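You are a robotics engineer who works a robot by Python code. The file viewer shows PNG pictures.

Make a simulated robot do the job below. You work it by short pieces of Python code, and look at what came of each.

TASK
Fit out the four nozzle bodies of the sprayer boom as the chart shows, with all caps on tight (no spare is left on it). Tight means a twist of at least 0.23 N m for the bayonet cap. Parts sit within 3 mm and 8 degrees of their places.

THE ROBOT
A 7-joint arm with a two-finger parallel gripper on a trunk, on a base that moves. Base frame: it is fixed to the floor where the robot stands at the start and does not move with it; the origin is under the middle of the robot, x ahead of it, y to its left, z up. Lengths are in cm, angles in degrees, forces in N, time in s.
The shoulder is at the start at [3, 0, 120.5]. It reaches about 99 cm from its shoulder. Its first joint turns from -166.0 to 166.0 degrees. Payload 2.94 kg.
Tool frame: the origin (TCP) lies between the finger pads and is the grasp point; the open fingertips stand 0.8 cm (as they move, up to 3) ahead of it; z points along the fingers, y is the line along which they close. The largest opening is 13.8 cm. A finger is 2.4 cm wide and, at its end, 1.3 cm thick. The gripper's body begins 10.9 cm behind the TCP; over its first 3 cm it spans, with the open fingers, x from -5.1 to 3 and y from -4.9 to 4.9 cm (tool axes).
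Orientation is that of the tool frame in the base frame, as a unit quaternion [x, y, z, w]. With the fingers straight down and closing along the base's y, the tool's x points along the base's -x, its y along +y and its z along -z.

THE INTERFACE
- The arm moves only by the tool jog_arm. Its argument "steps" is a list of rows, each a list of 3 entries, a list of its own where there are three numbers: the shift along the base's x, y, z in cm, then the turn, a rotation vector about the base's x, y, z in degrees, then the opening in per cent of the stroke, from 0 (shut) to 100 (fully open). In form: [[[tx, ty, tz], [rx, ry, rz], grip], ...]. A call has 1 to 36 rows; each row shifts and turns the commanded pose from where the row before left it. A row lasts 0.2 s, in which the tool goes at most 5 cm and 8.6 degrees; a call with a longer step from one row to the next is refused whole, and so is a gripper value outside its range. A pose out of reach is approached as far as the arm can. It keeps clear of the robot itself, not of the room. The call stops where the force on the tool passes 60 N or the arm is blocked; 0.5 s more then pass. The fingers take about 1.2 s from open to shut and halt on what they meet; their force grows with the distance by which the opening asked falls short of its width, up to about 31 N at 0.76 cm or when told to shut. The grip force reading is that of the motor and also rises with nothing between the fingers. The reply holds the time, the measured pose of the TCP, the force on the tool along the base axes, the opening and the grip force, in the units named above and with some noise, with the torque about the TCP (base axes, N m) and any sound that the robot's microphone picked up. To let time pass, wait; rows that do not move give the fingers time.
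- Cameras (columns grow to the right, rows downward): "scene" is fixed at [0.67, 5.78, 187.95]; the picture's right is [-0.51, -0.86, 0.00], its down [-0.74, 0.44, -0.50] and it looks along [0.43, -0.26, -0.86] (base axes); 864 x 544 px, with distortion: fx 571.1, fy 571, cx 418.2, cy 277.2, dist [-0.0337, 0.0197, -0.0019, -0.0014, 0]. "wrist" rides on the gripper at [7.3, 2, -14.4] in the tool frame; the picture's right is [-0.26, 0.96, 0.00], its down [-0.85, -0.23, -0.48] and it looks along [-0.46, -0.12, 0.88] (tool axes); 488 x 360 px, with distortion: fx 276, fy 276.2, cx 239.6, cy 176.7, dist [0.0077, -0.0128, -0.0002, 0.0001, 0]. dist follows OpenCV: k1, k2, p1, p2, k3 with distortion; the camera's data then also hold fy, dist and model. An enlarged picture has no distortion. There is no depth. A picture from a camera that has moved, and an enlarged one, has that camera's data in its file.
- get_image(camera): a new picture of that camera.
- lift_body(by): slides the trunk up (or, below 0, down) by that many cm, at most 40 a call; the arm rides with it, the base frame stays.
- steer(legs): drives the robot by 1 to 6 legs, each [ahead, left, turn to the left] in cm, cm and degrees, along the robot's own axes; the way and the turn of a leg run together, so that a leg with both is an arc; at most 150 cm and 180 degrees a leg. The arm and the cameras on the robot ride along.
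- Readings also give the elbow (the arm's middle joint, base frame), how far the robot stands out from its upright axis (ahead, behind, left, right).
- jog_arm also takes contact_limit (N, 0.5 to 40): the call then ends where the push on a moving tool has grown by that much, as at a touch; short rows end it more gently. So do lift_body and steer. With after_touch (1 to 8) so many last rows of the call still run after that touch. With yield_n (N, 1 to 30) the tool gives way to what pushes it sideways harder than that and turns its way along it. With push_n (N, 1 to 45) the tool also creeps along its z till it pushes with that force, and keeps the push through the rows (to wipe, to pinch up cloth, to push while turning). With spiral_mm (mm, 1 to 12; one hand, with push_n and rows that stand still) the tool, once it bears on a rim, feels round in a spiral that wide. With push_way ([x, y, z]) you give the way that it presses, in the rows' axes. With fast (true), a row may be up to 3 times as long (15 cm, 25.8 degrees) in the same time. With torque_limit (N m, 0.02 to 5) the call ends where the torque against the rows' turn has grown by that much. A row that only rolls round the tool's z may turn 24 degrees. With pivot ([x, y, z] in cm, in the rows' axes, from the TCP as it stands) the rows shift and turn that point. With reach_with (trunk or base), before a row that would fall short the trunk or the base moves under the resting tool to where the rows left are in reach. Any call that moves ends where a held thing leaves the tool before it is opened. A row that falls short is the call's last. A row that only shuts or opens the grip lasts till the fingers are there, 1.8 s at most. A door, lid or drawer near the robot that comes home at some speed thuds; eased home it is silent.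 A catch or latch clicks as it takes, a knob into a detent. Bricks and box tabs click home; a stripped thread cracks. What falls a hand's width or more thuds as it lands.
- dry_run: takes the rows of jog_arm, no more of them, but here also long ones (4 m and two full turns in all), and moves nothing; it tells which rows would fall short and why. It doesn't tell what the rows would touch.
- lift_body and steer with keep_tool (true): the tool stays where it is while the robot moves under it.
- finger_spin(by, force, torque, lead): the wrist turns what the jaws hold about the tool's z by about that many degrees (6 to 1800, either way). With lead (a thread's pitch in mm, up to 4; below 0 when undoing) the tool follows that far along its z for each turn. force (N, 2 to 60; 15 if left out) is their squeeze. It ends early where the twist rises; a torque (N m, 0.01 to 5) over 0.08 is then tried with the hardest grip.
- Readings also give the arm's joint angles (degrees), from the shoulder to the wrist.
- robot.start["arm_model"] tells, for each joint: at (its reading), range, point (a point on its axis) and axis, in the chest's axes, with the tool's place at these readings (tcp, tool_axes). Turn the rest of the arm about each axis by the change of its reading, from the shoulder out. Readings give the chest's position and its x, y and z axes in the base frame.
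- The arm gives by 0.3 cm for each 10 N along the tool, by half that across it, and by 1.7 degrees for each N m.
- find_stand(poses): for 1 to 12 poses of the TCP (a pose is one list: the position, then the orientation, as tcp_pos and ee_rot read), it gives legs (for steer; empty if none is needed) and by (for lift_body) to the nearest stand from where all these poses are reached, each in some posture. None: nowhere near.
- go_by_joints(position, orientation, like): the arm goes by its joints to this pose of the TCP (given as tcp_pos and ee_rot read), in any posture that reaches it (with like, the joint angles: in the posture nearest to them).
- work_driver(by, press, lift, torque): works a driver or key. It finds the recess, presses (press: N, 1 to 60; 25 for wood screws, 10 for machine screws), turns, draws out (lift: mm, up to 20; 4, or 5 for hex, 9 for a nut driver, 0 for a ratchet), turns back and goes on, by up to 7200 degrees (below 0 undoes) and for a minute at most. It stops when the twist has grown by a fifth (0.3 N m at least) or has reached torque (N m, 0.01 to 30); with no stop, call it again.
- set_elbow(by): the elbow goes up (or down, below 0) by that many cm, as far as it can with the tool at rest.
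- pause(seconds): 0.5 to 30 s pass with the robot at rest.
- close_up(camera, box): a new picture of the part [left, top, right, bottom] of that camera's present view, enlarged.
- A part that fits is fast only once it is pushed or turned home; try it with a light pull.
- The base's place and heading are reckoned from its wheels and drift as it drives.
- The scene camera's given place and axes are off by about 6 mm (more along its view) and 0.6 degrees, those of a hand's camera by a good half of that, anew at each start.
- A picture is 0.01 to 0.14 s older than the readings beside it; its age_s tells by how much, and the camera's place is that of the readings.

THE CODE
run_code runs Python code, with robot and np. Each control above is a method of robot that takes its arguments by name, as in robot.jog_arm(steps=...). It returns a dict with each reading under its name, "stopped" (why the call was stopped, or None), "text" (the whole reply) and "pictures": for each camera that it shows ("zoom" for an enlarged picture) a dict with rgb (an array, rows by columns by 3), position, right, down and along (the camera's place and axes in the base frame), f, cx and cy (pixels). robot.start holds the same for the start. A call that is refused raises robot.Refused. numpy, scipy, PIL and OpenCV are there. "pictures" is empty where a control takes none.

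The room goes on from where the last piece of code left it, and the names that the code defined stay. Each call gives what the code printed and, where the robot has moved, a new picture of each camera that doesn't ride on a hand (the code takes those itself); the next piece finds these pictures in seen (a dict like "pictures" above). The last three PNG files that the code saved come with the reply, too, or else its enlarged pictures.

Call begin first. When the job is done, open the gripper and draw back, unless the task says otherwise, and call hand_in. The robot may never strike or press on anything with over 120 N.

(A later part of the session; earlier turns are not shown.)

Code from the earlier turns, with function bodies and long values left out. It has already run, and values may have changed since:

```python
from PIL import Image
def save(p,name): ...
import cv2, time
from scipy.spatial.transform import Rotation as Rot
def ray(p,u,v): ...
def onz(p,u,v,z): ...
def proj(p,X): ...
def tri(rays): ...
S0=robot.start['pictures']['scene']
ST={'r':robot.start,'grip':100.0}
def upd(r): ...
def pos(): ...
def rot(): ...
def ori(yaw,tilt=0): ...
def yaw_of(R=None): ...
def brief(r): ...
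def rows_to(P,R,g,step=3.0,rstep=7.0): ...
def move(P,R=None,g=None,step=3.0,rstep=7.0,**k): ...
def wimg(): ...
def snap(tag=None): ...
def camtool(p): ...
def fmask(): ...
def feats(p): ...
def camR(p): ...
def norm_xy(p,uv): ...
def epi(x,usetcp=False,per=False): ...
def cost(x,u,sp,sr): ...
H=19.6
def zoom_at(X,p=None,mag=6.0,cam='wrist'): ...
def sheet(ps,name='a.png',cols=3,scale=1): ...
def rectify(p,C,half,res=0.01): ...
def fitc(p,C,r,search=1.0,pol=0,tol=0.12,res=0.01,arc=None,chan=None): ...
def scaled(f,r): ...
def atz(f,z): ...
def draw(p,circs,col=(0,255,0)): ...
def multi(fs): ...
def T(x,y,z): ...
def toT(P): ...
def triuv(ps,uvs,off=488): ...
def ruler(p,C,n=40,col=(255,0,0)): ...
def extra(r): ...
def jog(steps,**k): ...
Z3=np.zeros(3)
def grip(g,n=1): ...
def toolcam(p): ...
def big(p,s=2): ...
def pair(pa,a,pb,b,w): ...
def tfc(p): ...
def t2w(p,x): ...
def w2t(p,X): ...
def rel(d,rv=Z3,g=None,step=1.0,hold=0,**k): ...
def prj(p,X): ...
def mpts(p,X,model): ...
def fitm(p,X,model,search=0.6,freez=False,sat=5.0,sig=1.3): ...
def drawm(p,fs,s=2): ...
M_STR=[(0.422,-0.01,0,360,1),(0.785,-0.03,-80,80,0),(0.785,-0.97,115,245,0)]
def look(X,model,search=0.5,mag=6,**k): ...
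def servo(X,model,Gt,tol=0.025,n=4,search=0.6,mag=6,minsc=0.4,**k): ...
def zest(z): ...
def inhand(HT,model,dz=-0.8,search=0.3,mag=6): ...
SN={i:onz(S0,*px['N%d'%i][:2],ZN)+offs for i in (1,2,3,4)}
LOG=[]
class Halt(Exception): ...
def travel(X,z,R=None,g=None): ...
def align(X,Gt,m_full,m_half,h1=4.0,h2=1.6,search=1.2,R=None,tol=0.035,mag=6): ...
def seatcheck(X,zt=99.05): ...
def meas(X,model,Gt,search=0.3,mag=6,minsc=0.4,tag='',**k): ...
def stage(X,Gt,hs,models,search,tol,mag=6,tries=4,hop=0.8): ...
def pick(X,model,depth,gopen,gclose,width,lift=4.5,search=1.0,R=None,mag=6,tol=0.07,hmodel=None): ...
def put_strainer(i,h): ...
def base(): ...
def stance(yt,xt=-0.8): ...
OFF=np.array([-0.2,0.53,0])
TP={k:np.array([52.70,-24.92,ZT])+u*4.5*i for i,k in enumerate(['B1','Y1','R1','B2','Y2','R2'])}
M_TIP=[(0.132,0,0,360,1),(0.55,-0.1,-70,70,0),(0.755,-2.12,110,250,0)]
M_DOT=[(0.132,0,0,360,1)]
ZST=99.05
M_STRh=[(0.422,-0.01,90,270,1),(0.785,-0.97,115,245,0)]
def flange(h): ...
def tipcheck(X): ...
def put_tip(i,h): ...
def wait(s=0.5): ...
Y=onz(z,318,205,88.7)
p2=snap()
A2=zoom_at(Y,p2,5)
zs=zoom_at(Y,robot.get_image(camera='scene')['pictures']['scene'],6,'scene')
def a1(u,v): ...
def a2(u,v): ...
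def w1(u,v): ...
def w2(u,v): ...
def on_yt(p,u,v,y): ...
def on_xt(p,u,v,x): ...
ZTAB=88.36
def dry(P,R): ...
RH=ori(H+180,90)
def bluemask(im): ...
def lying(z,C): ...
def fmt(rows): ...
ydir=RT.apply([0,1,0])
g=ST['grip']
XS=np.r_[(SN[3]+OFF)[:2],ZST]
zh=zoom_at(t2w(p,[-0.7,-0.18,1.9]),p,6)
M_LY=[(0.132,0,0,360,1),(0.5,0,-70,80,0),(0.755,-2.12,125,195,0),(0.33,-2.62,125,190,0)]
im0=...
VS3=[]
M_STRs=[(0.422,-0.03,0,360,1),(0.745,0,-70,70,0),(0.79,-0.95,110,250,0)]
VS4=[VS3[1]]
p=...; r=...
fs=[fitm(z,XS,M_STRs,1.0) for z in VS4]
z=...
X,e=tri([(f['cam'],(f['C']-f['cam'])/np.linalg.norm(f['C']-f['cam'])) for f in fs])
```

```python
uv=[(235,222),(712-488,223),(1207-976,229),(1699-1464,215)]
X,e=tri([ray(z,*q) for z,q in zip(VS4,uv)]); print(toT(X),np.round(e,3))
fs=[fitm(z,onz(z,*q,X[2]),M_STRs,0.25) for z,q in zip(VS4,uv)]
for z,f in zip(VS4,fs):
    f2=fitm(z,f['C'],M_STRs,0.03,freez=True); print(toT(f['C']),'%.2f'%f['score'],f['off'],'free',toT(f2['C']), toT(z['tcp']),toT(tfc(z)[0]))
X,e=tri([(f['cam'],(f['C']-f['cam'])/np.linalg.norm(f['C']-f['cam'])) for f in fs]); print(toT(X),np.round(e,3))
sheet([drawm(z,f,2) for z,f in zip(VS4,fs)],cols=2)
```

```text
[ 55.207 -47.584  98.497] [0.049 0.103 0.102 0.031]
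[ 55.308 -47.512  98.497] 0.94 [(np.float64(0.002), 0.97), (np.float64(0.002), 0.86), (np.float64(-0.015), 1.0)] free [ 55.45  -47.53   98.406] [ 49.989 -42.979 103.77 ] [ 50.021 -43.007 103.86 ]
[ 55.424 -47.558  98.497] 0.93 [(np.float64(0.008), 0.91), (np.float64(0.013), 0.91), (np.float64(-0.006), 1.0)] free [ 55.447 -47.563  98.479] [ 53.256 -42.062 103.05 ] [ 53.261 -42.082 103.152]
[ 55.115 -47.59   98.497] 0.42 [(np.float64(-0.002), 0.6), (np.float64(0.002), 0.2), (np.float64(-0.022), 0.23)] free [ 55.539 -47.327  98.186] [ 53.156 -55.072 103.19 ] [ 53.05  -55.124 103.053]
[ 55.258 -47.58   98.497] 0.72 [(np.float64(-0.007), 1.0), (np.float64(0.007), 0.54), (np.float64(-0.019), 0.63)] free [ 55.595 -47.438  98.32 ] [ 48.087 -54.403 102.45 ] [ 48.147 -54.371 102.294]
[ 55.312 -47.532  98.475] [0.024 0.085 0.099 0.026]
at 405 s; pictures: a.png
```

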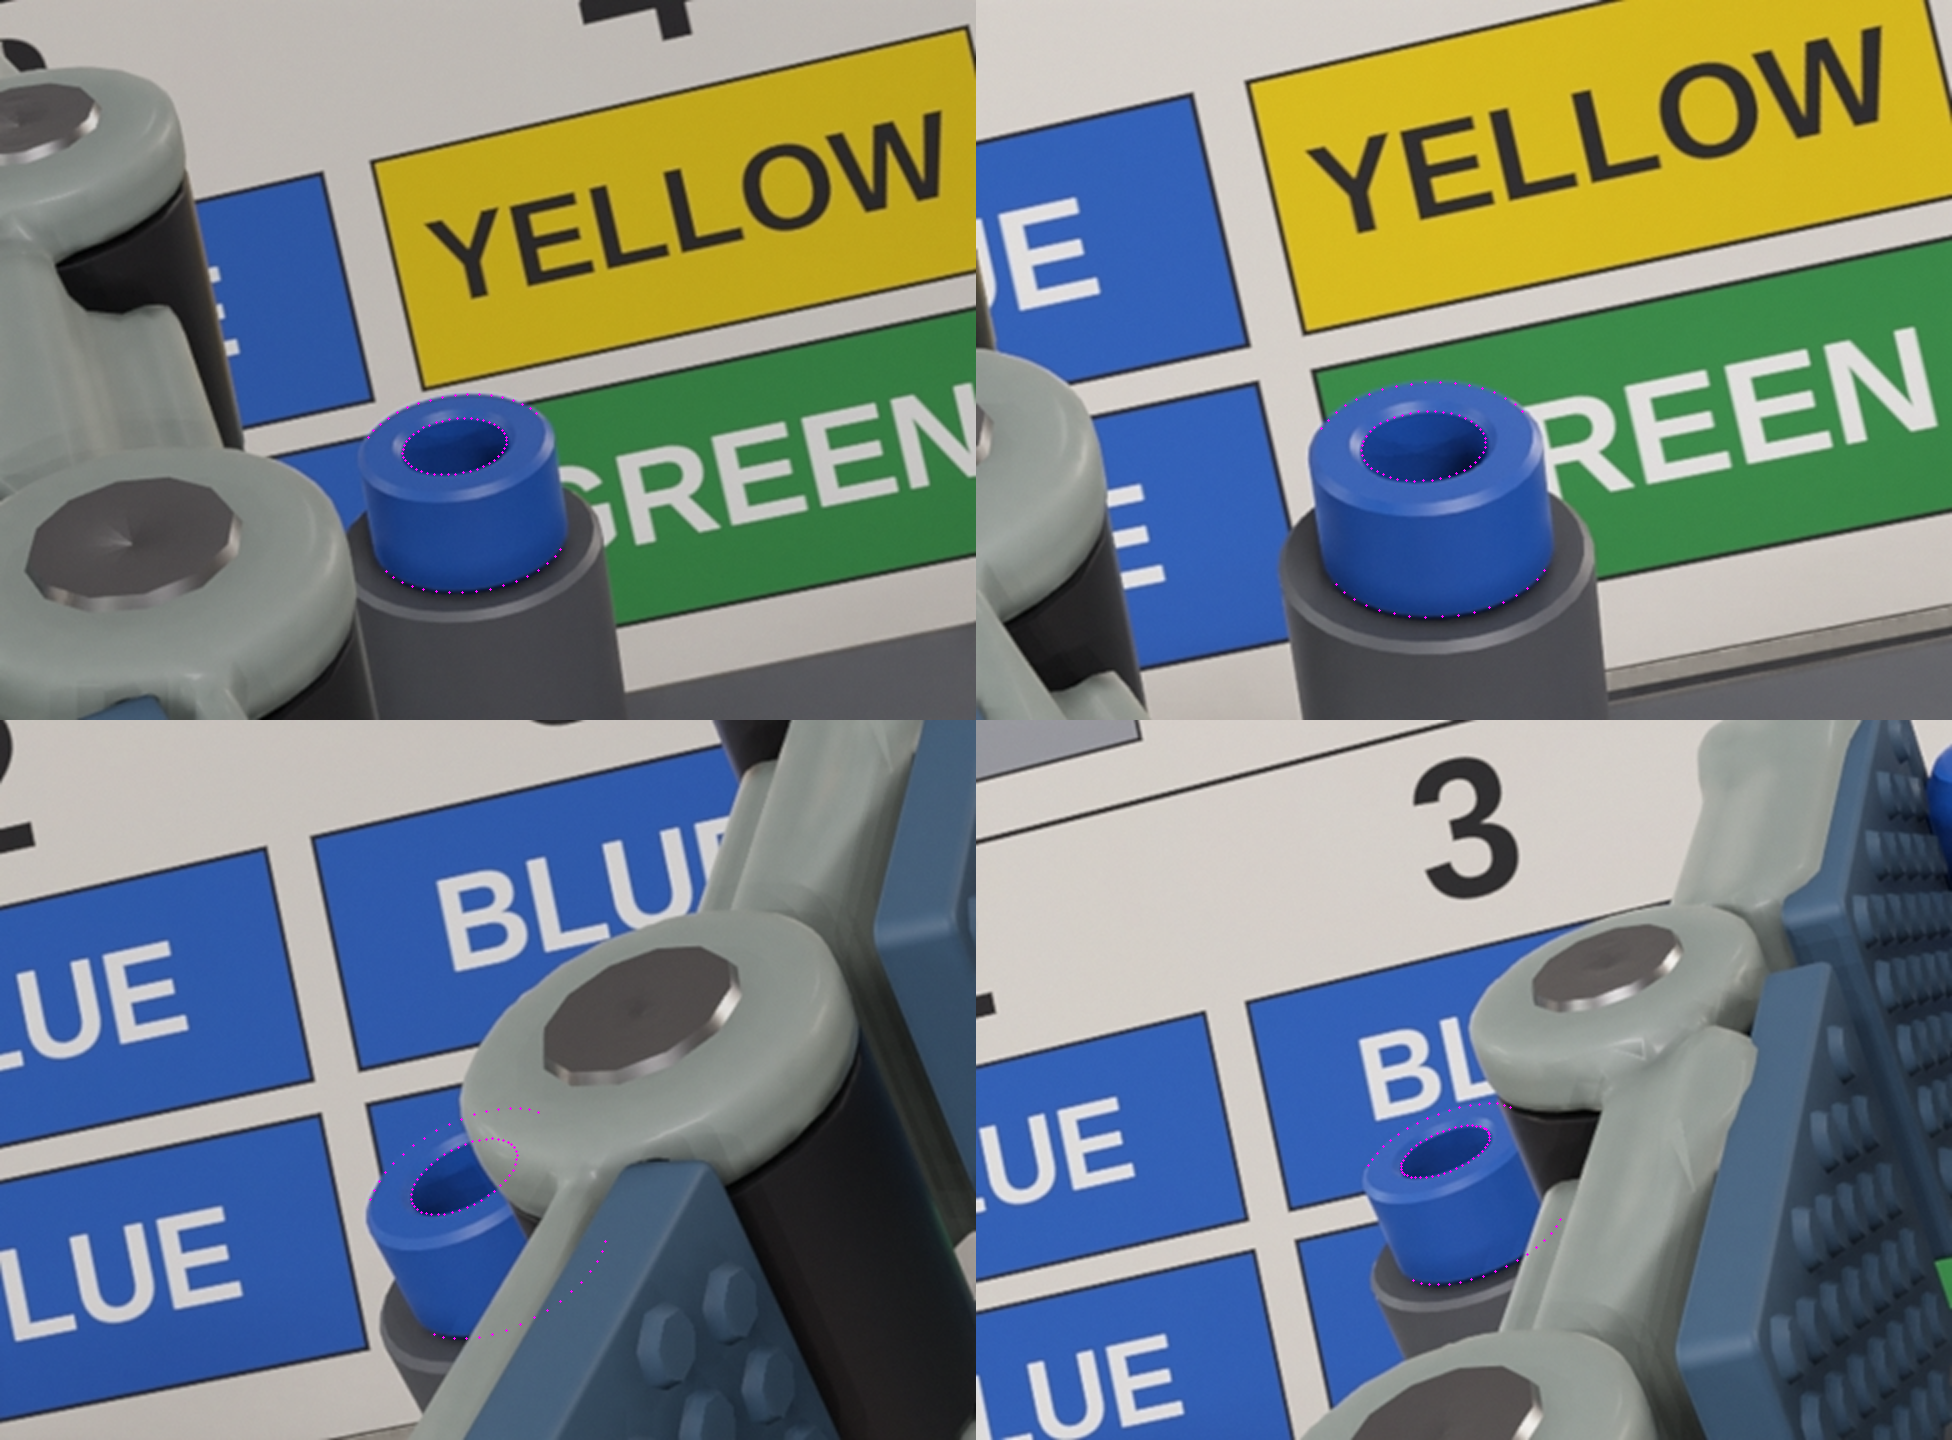

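```python
XS=T(55.4,-47.55,98.45); Gs=np.array([-2.0,-0.185,2.15])
r=move(T(50,-47.5,104),RH,step=1.5); r=move(XS+[0,0,2.0]-RH.apply(Gs),RH,step=1.0); print(brief(r),(rot()*RH.inv()).as_rotvec(degrees=True))
M_STRl=[(0.422,-0.03,0,190,1),(0.745,0,-10,70,0),(0.79,-0.95,110,190,0)]
LOG.clear()
for hh in (0.8,0.35):
    p=snap(); z=zoom_at(XS,p,6); f=fitm(z,XS,M_STRl,0.3); f2=fitm(z,f['C'],M_STRl,0.03,freez=True)
    d=f['C']-t2w(z,Gs); print(toT(f['C']),'%.2f'%f['score'],f['off'],'free',toT(f2['C']),'d',toT(d),'by readings',toT(XS-t2w(z,Gs)),toT(XS-pos()-rot().apply(Gs))); LOG.append(drawm(z,f,2))
    if hh==0.8: 
        dd=(XS-t2w(z,Gs)); dd=T(toT(dd)[0],toT(d)[1],dd[2]+hh); r=rel(dd,step=0.2,contact_limit=2.5)
sheet(LOG,cols=2)
```

```text
t 407.5 pos [ 66.23 -27.12 102.41] ypr [-90.15 -70.29  89.68] F [-0.4, 0.7, 0.2] T [0.02, -0.02, -0.01] open 1.18 gf 21.4 stop None [-0.174  0.052  0.111]
[ 55.168 -47.464  98.45 ] 0.41 [(np.float64(0.003), 0.29), (None, 0.1), (np.float64(-0.003), 0.7)] free [ 55.719 -47.365  98.033] d [-0.184  0.004 -1.901] by readings [ 0.049 -0.082 -1.901] [-0.029  0.034 -1.972]
[ 55.513 -47.6    98.45 ] 0.71 [(np.float64(0.0), 0.75), (np.float64(0.006), 0.75), (np.float64(-0.004), 0.7)] free [ 55.551 -47.593  98.425] d [ 0.107  0.107 -1.05 ] by readings [-0.006  0.157 -1.05 ] [-0.097  0.085 -0.971]
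at 410 s; pictures: scene, a.png
```

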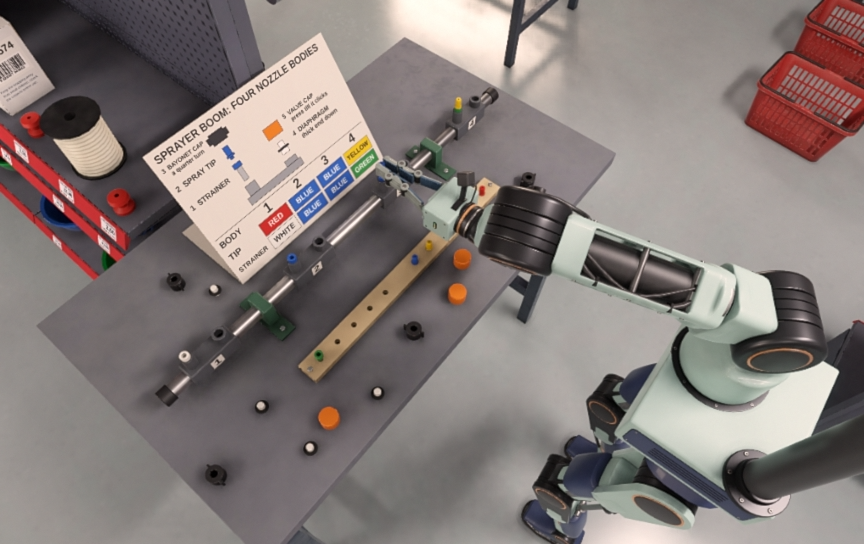

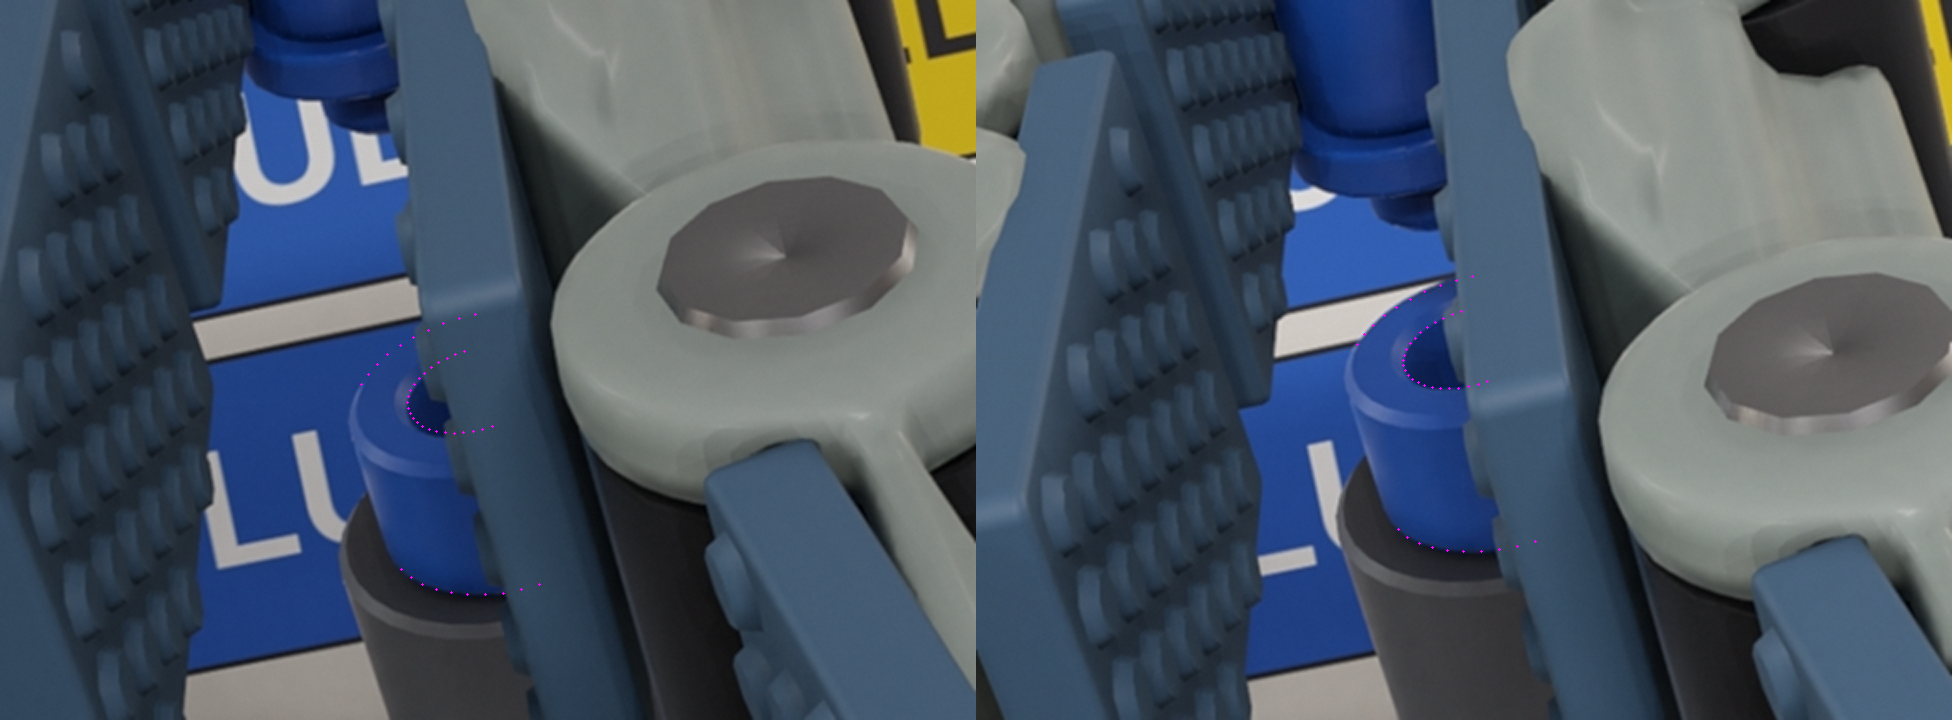

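```python
r=rel(T(0.05,0.1,-0.75),step=0.15,contact_limit=2.5)
LOG.clear()
def hlook():
    p=snap(); z=zoom_at(XS+[0,0,0.4],p,6); f=fitm(z,XS,M_STRl[:1]+[(0.745,0,25,80,0),(0.79,-0.95,150,240,0)],0.3); f2=fitm(z,f['C'],f['model'],0.03,freez=True)
    d=f['C']-t2w(z,Gs); print(toT(f['C']),'%.2f'%f['score'],f['off'],'free',toT(f2['C']-t2w(z,Gs)),'d',toT(d),'by readings',toT(XS-t2w(z,Gs)),toT(XS-pos()-rot().apply(Gs)),ST['r']['mean force'])
    LOG.append(drawm(z,[f,dict(C=t2w(z,Gs+[2.62,0,0]),model=M_LY)],2)); return z,d
z,d=hlook(); sheet(LOG,cols=1)
```

```text
[ 55.437 -47.574  98.45 ] 0.53 [(np.float64(-0.004), 0.67), (np.float64(0.005), 0.71), (np.float64(-0.011), 0.13)] free [ 0.114  0.013 -0.325] d [-0.108 -0.023 -0.194] by readings [-0.146  0.002 -0.194] [-0.149  0.03  -0.272] [0.19, -0.2, -0.18]
at 412 s; pictures: scene, a.png
```

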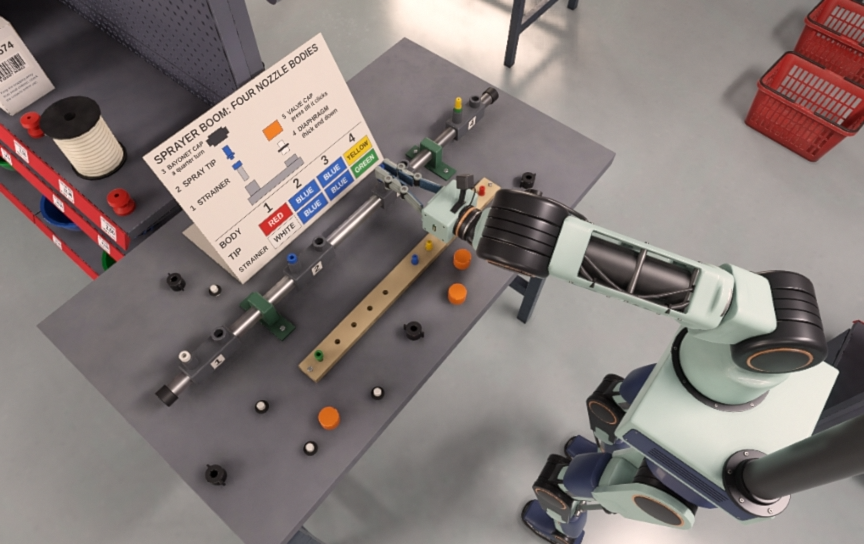

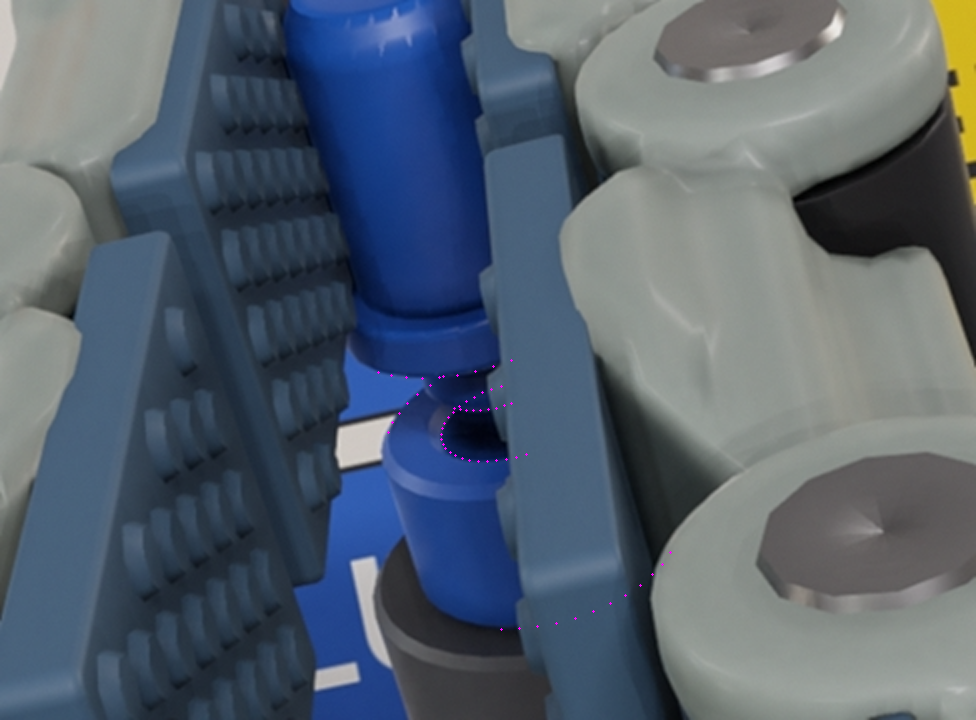

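```python
def side_off(z,u,v,C):
    o,w=ray(z,u,v); w2=w[:2]/np.linalg.norm(w[:2]); q=C[:2]-o[:2]; return q[0]*w2[1]-q[1]*w2[0]
S=t2w(z,Gs); B=S+d
print('spigot left edge from model axis',side_off(z,425/2,385/2,S),' flange left',side_off(z,351/2,345/2,S),' body left',side_off(z,285/2,45/2,S))
print('bore left edge',side_off(z,443/2,440/2,B),' head left',side_off(z,384/2,460/2,B), 'head left vs spigot axis',side_off(z,384/2,460/2,S))
print('spigot radius lying',np.linalg.norm(onz(A2,*a2(1108,890),89.1)-onz(A2,*a2(1160,880),89.1))/2)
```

```text
spigot left edge from model axis 0.4077990056515368  flange left 0.7456000558352089  body left 0.5889405299177559
bore left edge 0.40898083835691423  head left 0.771011261627871 head left vs spigot axis 0.7668992459383341
spigot radius lying 0.4155538147972043
at 412 s; pictures: none, as the robot has not moved
```

```python
r=rel(T(-0.04,0,-0.9),step=0.05,contact_limit=2.5); print(brief(r))
LOG.clear(); z,d=hlook(); sheet(LOG,cols=1)
```

```text
NOTE: ["stopped in row 19: the force on the tool changed by as much as was asked; the commanded pose now lies on the row's line, as far along as the tool got"]
t 416.7 pos [ 66.26 -27.01  99.87] ypr [-90.36 -70.54  89.4 ] F [0.6, -0.2, 0.5] T [-0.02, -0.07, 0.0] open 1.18 gf 21.8 stop stopped in row 19: the force on the tool changed by as much as was asked; the commanded pose now lies on the row's line, as far along as the tool got
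[ 55.207 -47.413  98.45 ] 0.23 [(np.float64(0.003), 0.33), (np.float64(-0.003), 0.43), (np.float64(-0.008), 0.26)] free [0.116 0.19  0.272] d [-0.225  0.082  0.468] by readings [-0.032 -0.055  0.468] [-0.103 -0.044  0.589] [0.5, -0.24, 0.9]
at 417 s; pictures: scene, a.png
```

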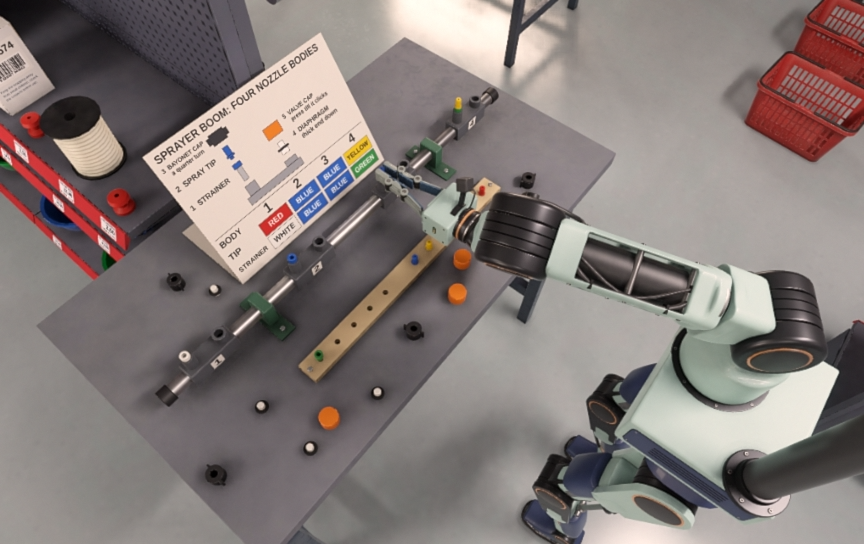

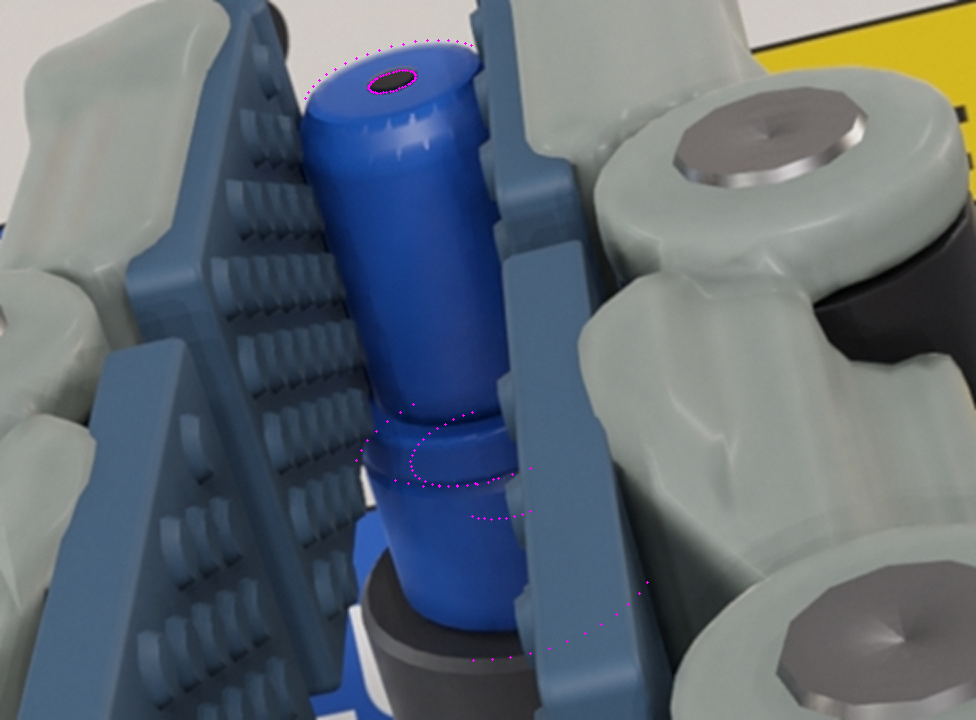

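```python
LOG.clear()
for gq in (6.0,8.3,10.6,13.2,16,21):
    grip(gq); r=wait(0.6); z=zoom_at(XS+[0,0,0.6],None,6); LOG.append(z['rgb']); print(gq,r['opening'],r['grip_force'],r['mean force'])
sheet(LOG,cols=3,scale=1.3)
```

```text
6.0 1.18 10.0 [0.36, 0.56, 2.45]
8.3 1.18 0.9 [0.11, -0.08, 0.66]
10.6 1.46 0.0 [0.23, 0.11, 0.03]
13.2 1.77 0.0 [-0.13, 0.13, -0.07]
16 2.14 0.0 [0.04, 0.1, -0.15]
21 2.87 0.0 [0.13, 0.06, 0.12]
at 425 s; pictures: scene, a.png
```

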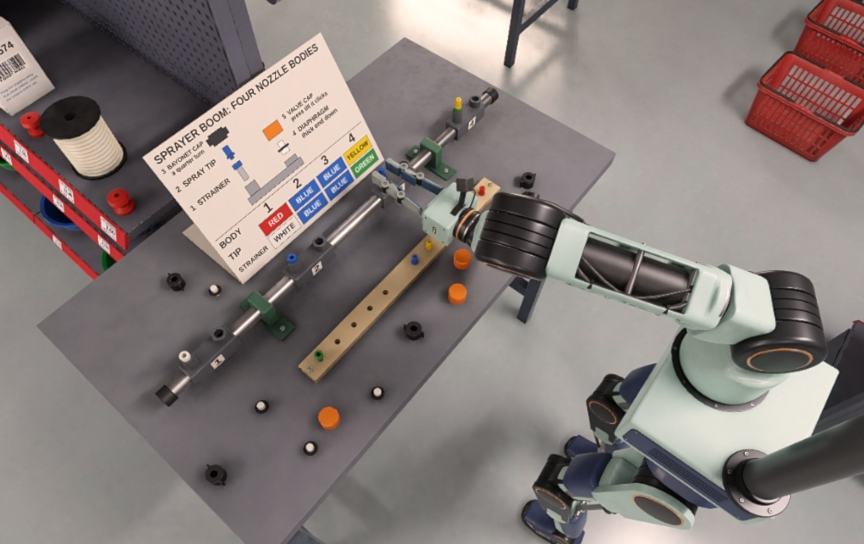

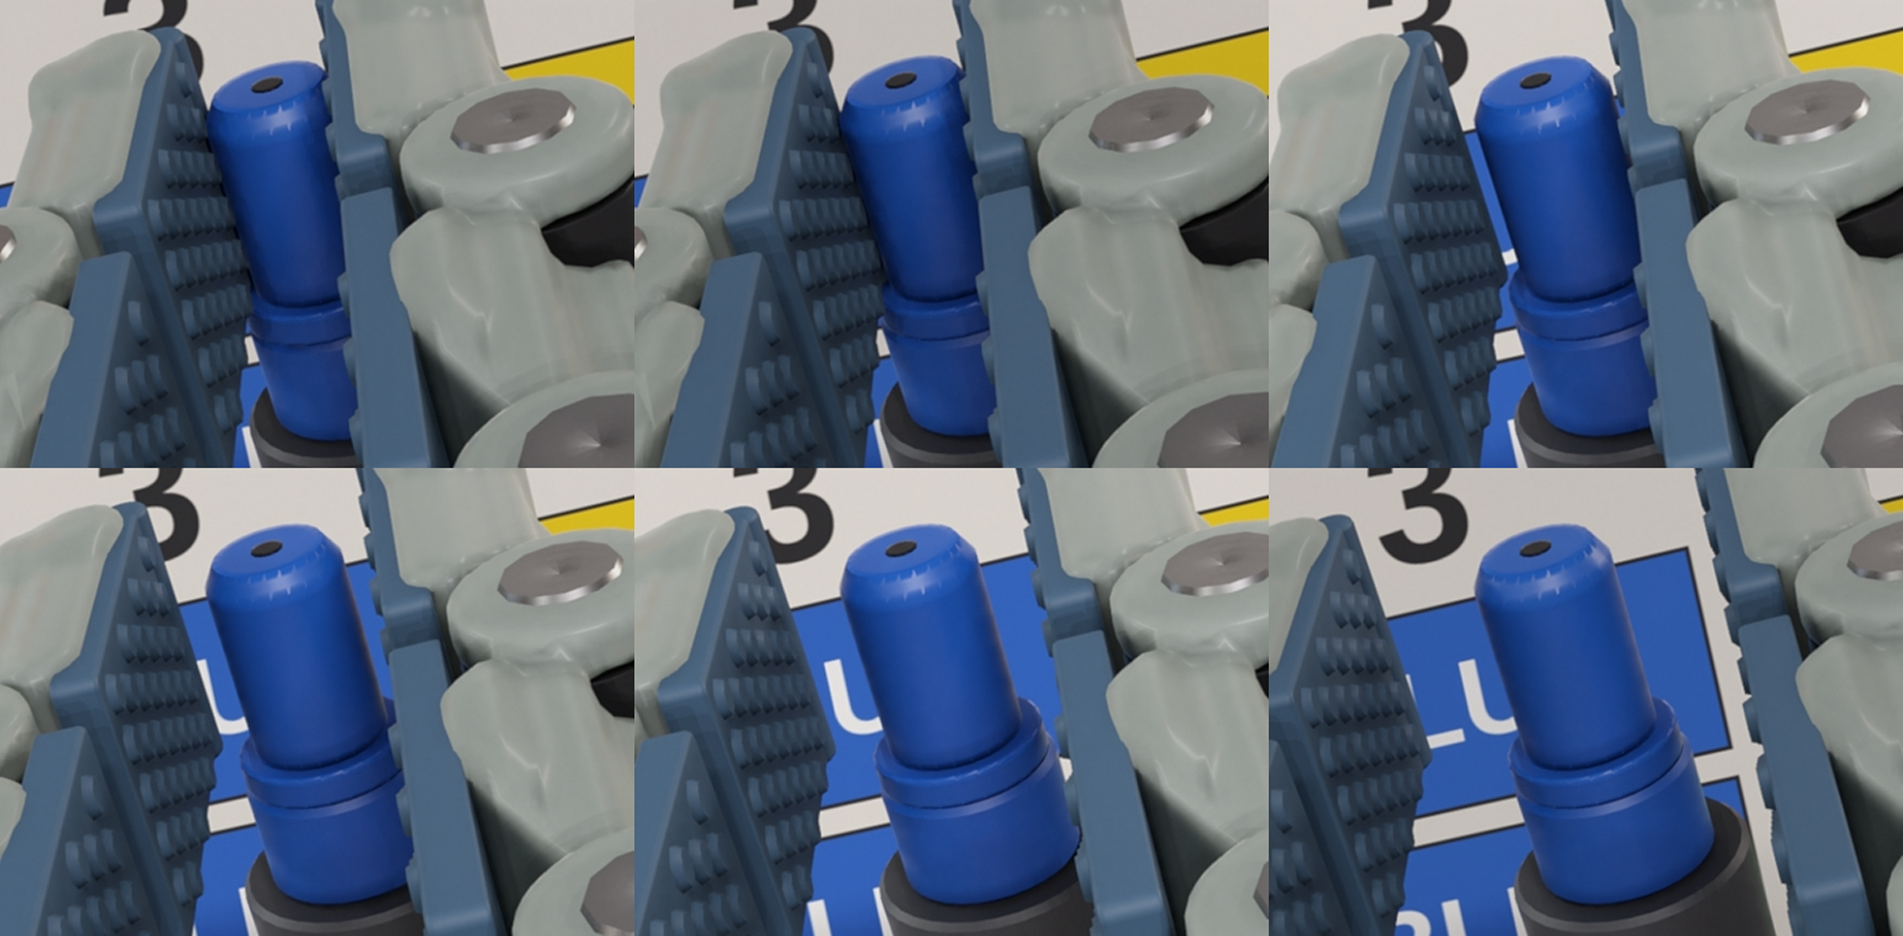

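```python
r=rel(T(-4,0,0.5),step=0.7); r=move(T(48,-48,112),RH,step=2); g=ST['grip']
z=zoom_at(XS+[0,0,0.6],None,6); save(z,'a.png')
r=jog([[T(-8,0,4)/18,ydir*5,g]]*18); print(brief(r),r['joint angles'])
r=jog([[Z3,[0,0,-7.5],g]]*24); print(brief(r),r['joint angles'])
r=move(T(28,-50,114),ori(H)); 
r=upd(robot.steer(legs=[[15.0,0,0]])); print(base(),extra(r)); r=wait(1); print(brief(r),r['joint angles'])
```

```text
t 433.5 pos [ 53.72 -31.88 115.99] ypr [-160.42   -0.11    0.02] F [1.2, -0.5, 0.0] T [-0.02, -0.04, 0.01] open 2.87 gf 0.0 stop None [-42.9, 45.4, -73.7, 83.9, -136.5, -82.8, -30.7]
t 438.8 pos [ 53.75 -31.55 116.05] ypr [19.34  0.32 -0.17] F [0.5, -0.2, -0.3] T [0.01, 0.01, 0.0] open 2.87 gf 0.0 stop None [-44.5, 64.5, -96.8, 83.3, -115.0, -99.1, 138.2]
(array([ -1.159, -47.642]), 19.9) []
t 442.8 pos [ 57.1  -32.86 114.07] ypr [20.15 -0.21  0.15] F [-0.7, 0.1, -1.6] T [0.01, 0.02, -0.01] open 2.87 gf 0.0 stop None [-58.3, 62.2, -104.7, 111.4, -120.9, -92.2, 122.4]
at 443 s; pictures: scene, a.png
```

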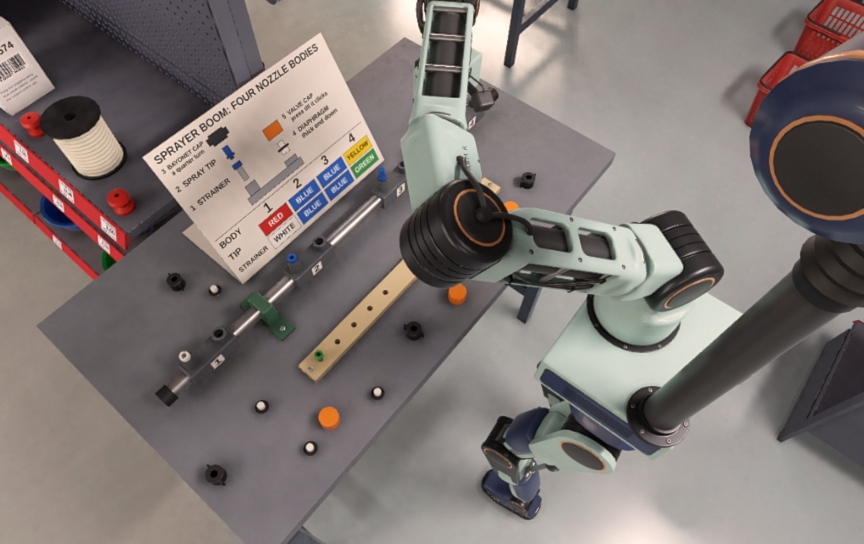

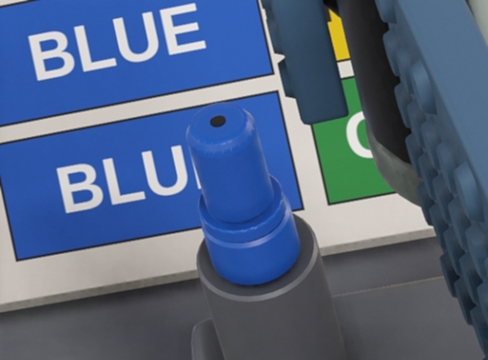

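```python
r=move(T(40,-49,122),ori(H)); print(brief(r),r['joint angles'])
try:
    r=upd(robot.go_by_joints(position=list(map(float,T(40,-50,122))),orientation=list(map(float,ori(H).as_quat())),like=[45,10,45,105,-10,70,0])); print(r['text'])
except Exception as e: print('refused',e)
```

```text
t 443.8 pos [ 54.26 -32.65 121.79] ypr [19.7  0.  -0. ] F [0.3, -0.5, -0.9] T [0.01, 0.04, 0.01] open 2.87 gf 0.0 stop None [-62.3, 57.6, -114.0, 107.0, -128.5, -99.9, 125.0]
refused it found no way there; nothing moved
at 444 s; pictures: scene
```

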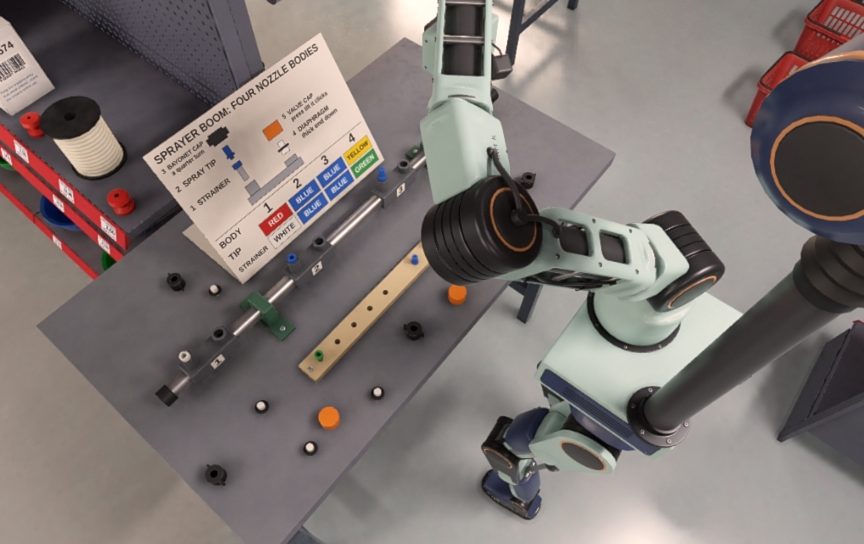

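```python
AM=robot.start['arm_model']
def fk(q,r=None):
    r=r or ST['r']; M=np.eye(4); pts=[]
    for i in range(7):
        pts.append((M@np.r_[AM['point'][i],1])[:3])
        Rm=Rot.from_rotvec(np.array(AM['axis'][i])*(q[i]-AM['at'][i]),degrees=True).as_matrix(); A=np.eye(4); A[:3,:3]=Rm; A[:3,3]=np.array(AM['point'][i])-Rm@AM['point'][i]; M=M@A
    Cx=np.array(r['chest axes']).T; Cp=np.array(r['chest position'])
    return Cp+Cx@(M@np.r_[AM['tcp'],1])[:3],Rot.from_matrix(Cx@M[:3,:3]@np.array(AM['tool_axes']).T),[Cp+Cx@x for x in pts]
q0=np.array(ST['r']['joint angles']); print(fk(q0)[0],pos())
q1=np.array([45,5,45,105,-5,72,0.])
for s in np.linspace(0,1,9):
    q=q0+(q1-q0)*s; P,R,pts=fk(q); print(q.round(0),toT(P).round(0),'elbow',toT(pts[3]).round(0),'wrist',toT(pts[5]).round(0))
```

```text
[ 54.374 -32.572 121.911] [ 54.26 -32.65 121.79]
[ -62.   58. -114.  107. -128. -100.  125.] [ 40. -49. 122.] elbow [ 18. -23. 141.] wrist [ 40. -49. 149.]
[ -49.   51.  -94.  107. -113.  -78.  109.] [ 52. -54. 115.] elbow [ 23. -29. 143.] wrist [ 44. -56. 141.]
[-35.  44. -74. 106. -98. -57.  94.] [ 61. -59. 111.] elbow [ 25. -35. 146.] wrist [ 46. -61. 134.]
[-22.  38. -54. 106. -82. -35.  78.] [ 66. -64. 111.] elbow [ 25. -41. 148.] wrist [ 47. -62. 130.]
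[ -9.  31. -34. 106. -67. -14.  62.] [ 67. -69. 113.] elbow [ 23. -46. 150.] wrist [ 47. -62. 130.]
[  5.  25. -15. 106. -51.   8.  47.] [ 64. -71. 114.] elbow [ 20. -50. 152.] wrist [ 47. -61. 132.]
[ 18.  18.   5. 106. -36.  29.  31.] [ 58. -68. 115.] elbow [ 16. -52. 154.] wrist [ 46. -58. 137.]
[ 32.  12.  25. 105. -20.  51.  16.] [ 51. -60. 117.] elbow [ 12. -52. 155.] wrist [ 45. -54. 143.]
[ 45.   5.  45. 105.  -5.  72.   0.] [ 42. -50. 121.] elbow [  8. -50. 156.] wrist [ 42. -49. 148.]
at 444 s; pictures: none, as the robot has not moved
```

```python
WP=[]
for s in (0.25,0.5,0.75,1.0):
    q=q0+(q1-q0)*s; q[1]-=22*np.sin(np.pi*s)**0.7; q[3]-=6*np.sin(np.pi*s); P,R,pts=fk(q); WP.append((q,P,R)); print(q.round(0),toT(P).round(0),'elbow',toT(pts[3]).round(0),'wrist',toT(pts[5]).round(0))
WP[-1]=(q1,T(42,-50,121),ori(H))
if min(w[1][2] for w in WP)>119:
    for q,P,R in WP:
        r=upd(robot.go_by_joints(position=list(map(float,P)),orientation=list(map(float,R.as_quat())),like=list(map(float,q)))); print(toT(pos()).round(1),r['joint angles'],extra(r))
        if r['stopped']: break
```

```text
[-35.  27. -74. 102. -98. -57.  94.] [ 63. -58. 127.] elbow [ 18. -40. 152.] wrist [ 43. -63. 144.]
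[ -9.   9. -34. 100. -67. -14.  62.] [ 68. -69. 142.] elbow [ 11. -48. 156.] wrist [ 42. -63. 148.]
[ 18.   1.   5. 101. -36.  29.  31.] [ 59. -68. 137.] elbow [  6. -48. 156.] wrist [ 40. -56. 152.]
[ 45.   5.  45. 105.  -5.  72.   0.] [ 42. -50. 121.] elbow [  8. -50. 156.] wrist [ 42. -49. 148.]
[ 63.4 -57.5 127.1] [-34.5, 26.3, -72.5, 101.8, -98.8, -56.0, 94.4] []
[ 67.7 -69.3 142.2] [-6.9, 9.4, -32.6, 99.6, -67.9, -13.8, 63.6] []
[ 58.9 -68.1 137.1] [3.7, 1.0, -9.4, 101.1, -35.3, 28.8, 30.7] []
[ 42.1 -49.9 121. ] [41.7, 4.9, 40.3, 105.0, -3.6, 71.3, -0.1] []
at 451 s; pictures: scene
```

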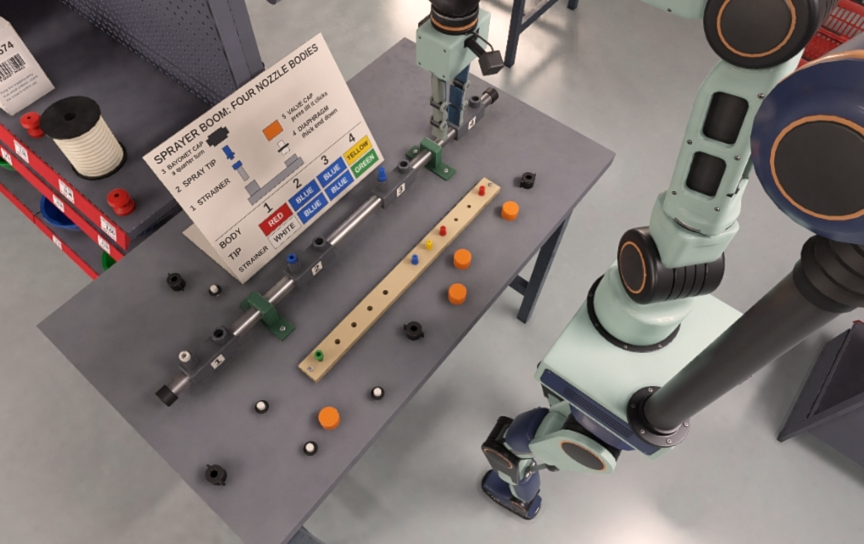

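```python
def release(width,final):
    a=ST['grip']*0.138; seq=[]
    for w in (width-0.33,width,width+0.32,width+0.65):
        if w-a>=0.305: seq.append(w); a=w
    if final*0.138-a>=0.305: seq.append(final*0.138)
    out=[]
    for w in seq:
        grip(w/0.138); r=wait(0.5); out.append((r['opening'],r['grip_force'],r['mean force'][2]))
    print('  release',out)
def put_tip(i,h):
    hd,hf=flange(h); Gt=np.r_[(hf*0.7+hd*0.3)[:2],h[2]+2.65]; X=np.r_[(SN[i]+OFF)[:2],ZST]
    travel(X,X[2]+Gt[2]+3.5)
    X,z,f=stage(X,Gt,[3.5,2.2,1.2],[M_STR,M_STRh,M_STRh],1.2,0.05)
    d=f['d']; rel([0.5*d[0],0.5*d[1],d[2]+0.4],step=0.3)
    r=rel([0,0,-1.4],step=0.06,contact_limit=2.5); p=snap(); top=zest(p)-h[2]; print('  top at %.2f'%top,ST['r']['mean force'])
    hd2,hf2=flange(h)
    if top>101.4 or np.linalg.norm(hd2-hd)>0.06: raise Halt('not seated')
    release(1.19,21); LOG.append(tipcheck(X)); rel([0,0,3.5],step=0.7); wait(); LOG.append(tipcheck(X))
    return X
try:
    h=pick(TP['B1'],M_TIP,1.3,21,3.8,1.2,lift=3.0,hmodel=M_DOT,tol=0.09,search=1.2)
    X=put_tip(2,h); print(X-SN[2])
finally: sheet(LOG,cols=4)
```

```text
h2.0 X [ 52.444 -24.369  91.72 ] sc 0.98 d [-0.111  0.217 -1.834]
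   h0.6 X [ 52.552 -24.554  91.72 ] sc 0.96 d [ 0.1   -0.012 -0.658]
   h-1.3 X [ 52.51  -24.321  91.72 ] sc 0.94 d [-0.036 -0.016  1.427]
  gripped t 461.1 pos [ 52.48 -24.17  92.61] ypr [19.56  0.23 -0.04] F [0.1, 0.3, 0.5] T [0.0, -0.03, -0.01] open 1.20 gf 18.8 stop None
  before [ 0.1   -0.162  0.843] in hand [ 0.087 -0.208  0.843] sc 0.98 open 1.2
  dot [ 0.091 -0.208  0.843] flange [ 0.099 -0.202  2.963] sc 0.91 [(np.float64(0.0), 0.74)]
   h3.5 X [60.343 -2.79  99.05 ] sc 0.83 d [-0.041  0.129 -3.407]
   h2.2 X [60.247 -2.902 99.05 ] sc 0.91 d [ 0.017  0.059 -2.228]
   h1.2 X [60.115 -2.793 99.05 ] sc 0.82 d [-0.021 -0.013 -1.293]
  NOTE: ["stopped in row 18: the force on the tool changed by as much as was asked; the commanded pose now lies on the row's line, as far along as the tool got"]
  top at 101.25 [-0.33, -0.22, 0.09]
  dot [ 0.092 -0.207  0.843] flange [-0.023 -0.275  2.963] sc 0.59 [(np.float64(0.002), 0.78)]
  release [(1.2, 9.8, 0.12), (1.17, 0.0, 0.19), (1.47, 0.1, -0.33), (1.76, 0.0, 0.68), (2.88, 0.1, -0.18)]
  tip top [ 60.143  -2.912 101.2  ] strainer [60.288 -3.001 99.05 ] diff [-0.146  0.089  2.15 ]
  tip top [ 59.657  -2.993 101.2  ] strainer [59.579 -3.142 99.05 ] diff [0.079 0.149 2.15 ]
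[-0.285  0.597  0.92 ]
at 485 s; pictures: scene, a.png
```

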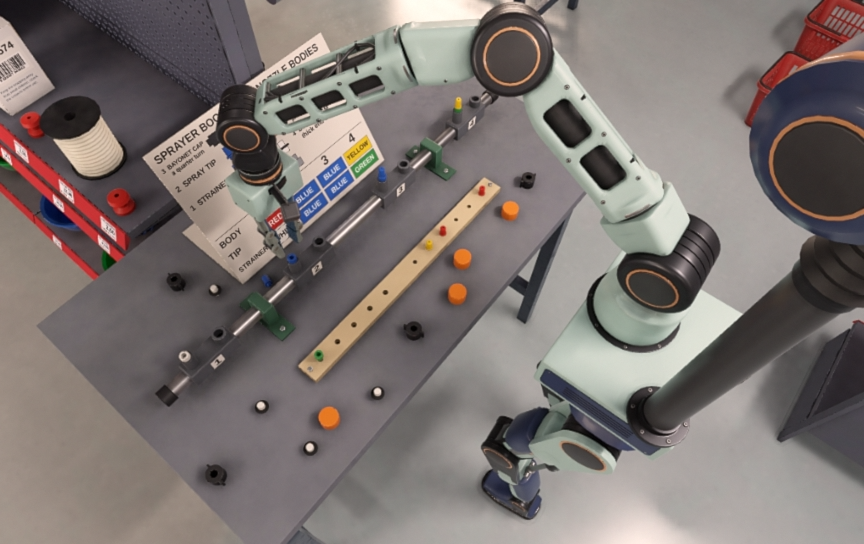

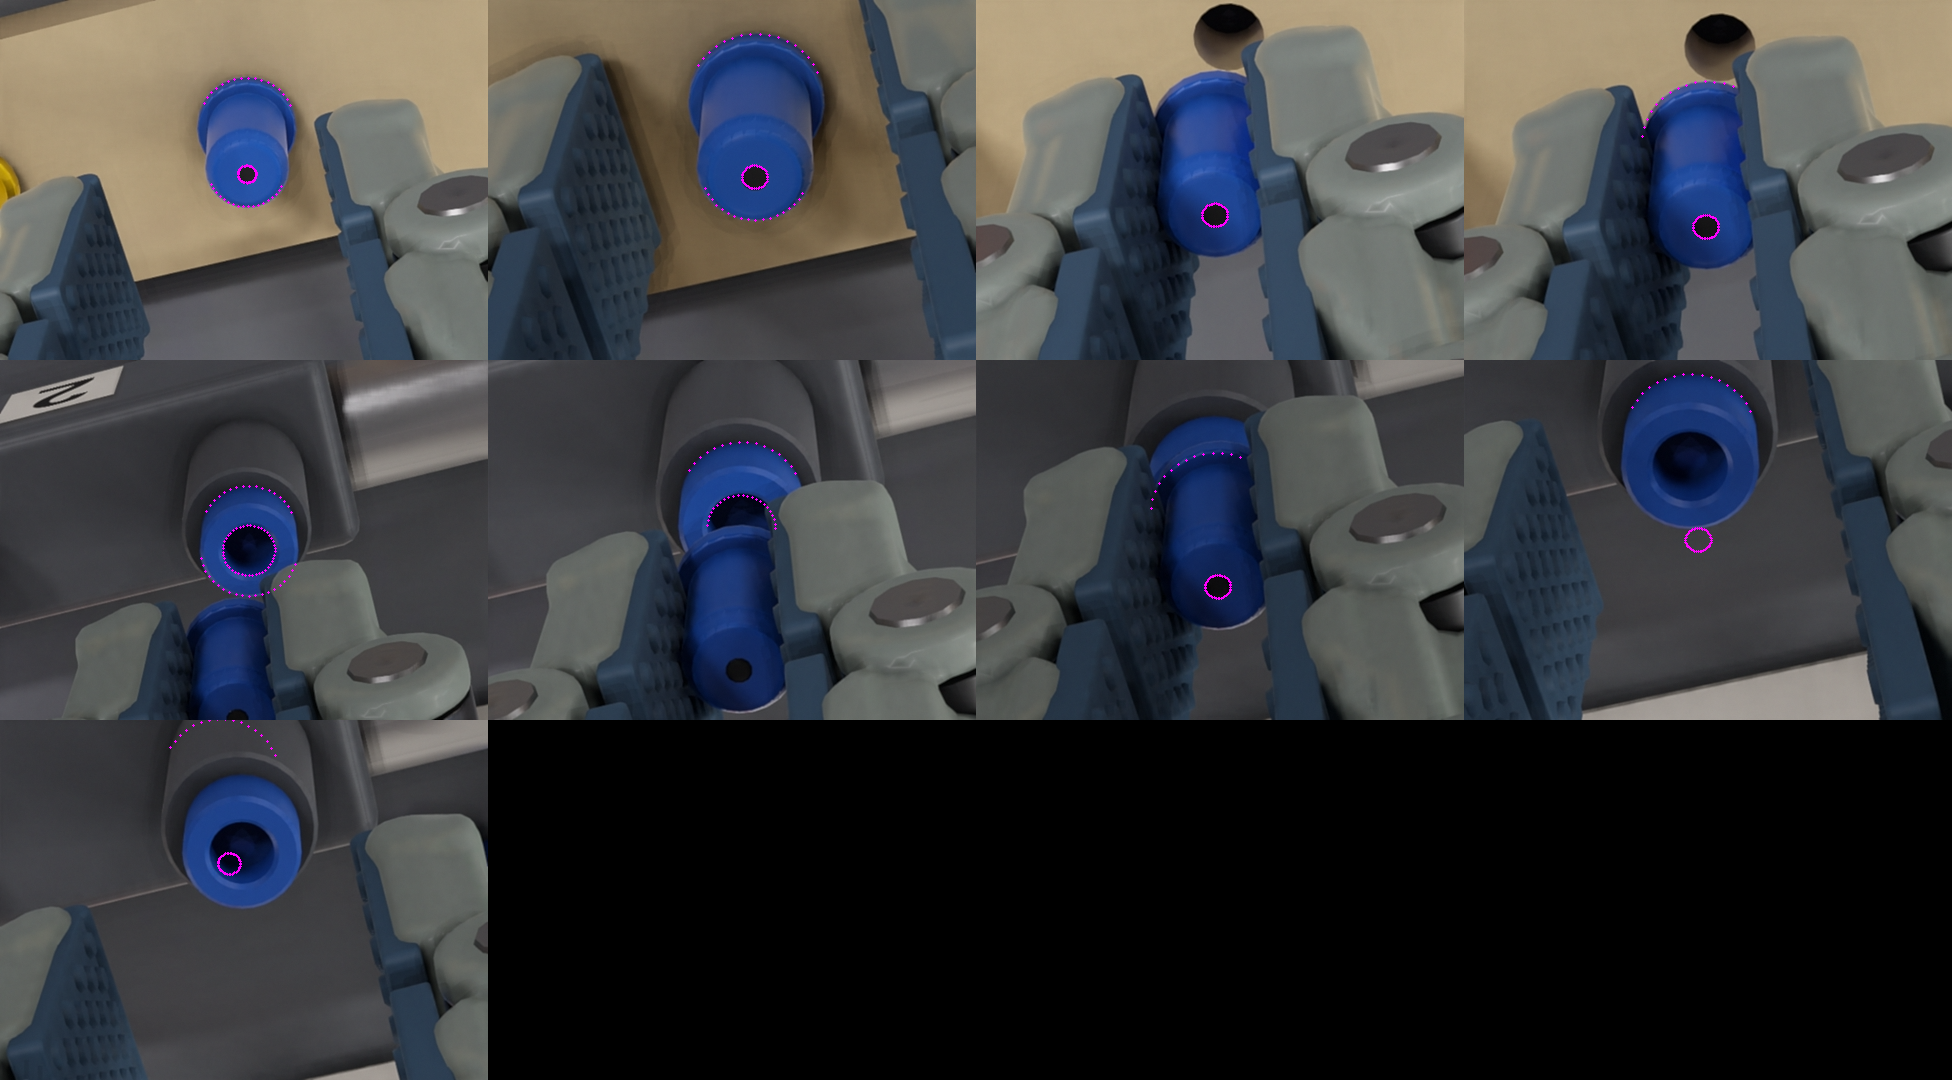

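```python
import glob,os
fl=sorted(glob.glob('*_zoom.png'),key=lambda s:int(s.split('_')[0])); print(fl[-12:],len(fl))
pre=np.array(Image.open(fl[-3]).convert('RGB')); Image.fromarray(cv2.resize(pre,None,fx=3,fy=3,interpolation=cv2.INTER_CUBIC)).save('c.png')
Y=onz(S0,266,281,ZTAB+0.7+0.0); print(toT(Y))
Y=Y+OFF+T(-1,0,0)
r=move([Y[0],Y[1],108],ori(H),g=50); p2=snap(); A2=zoom_at(Y,p2,4)
zs=zoom_at(Y,robot.get_image(camera='scene')['pictures']['scene'],6,'scene'); save(zs,'b.png')
sheet([p2,A2],cols=2,scale=2)
```

```text
[] 0
Traceback (most recent call last):
  File "code66", line 3, in <module>
    pre=np.array(Image.open(fl[-3]).convert('RGB')); Image.fromarray(cv2.resize(pre,None,fx=3,fy=3,interpolation=cv2.INTER_CUBIC)).save('c.png')
                            ~~^^^^
IndexError: list index out of range
at 485 s; pictures: none, as the robot has not moved
```

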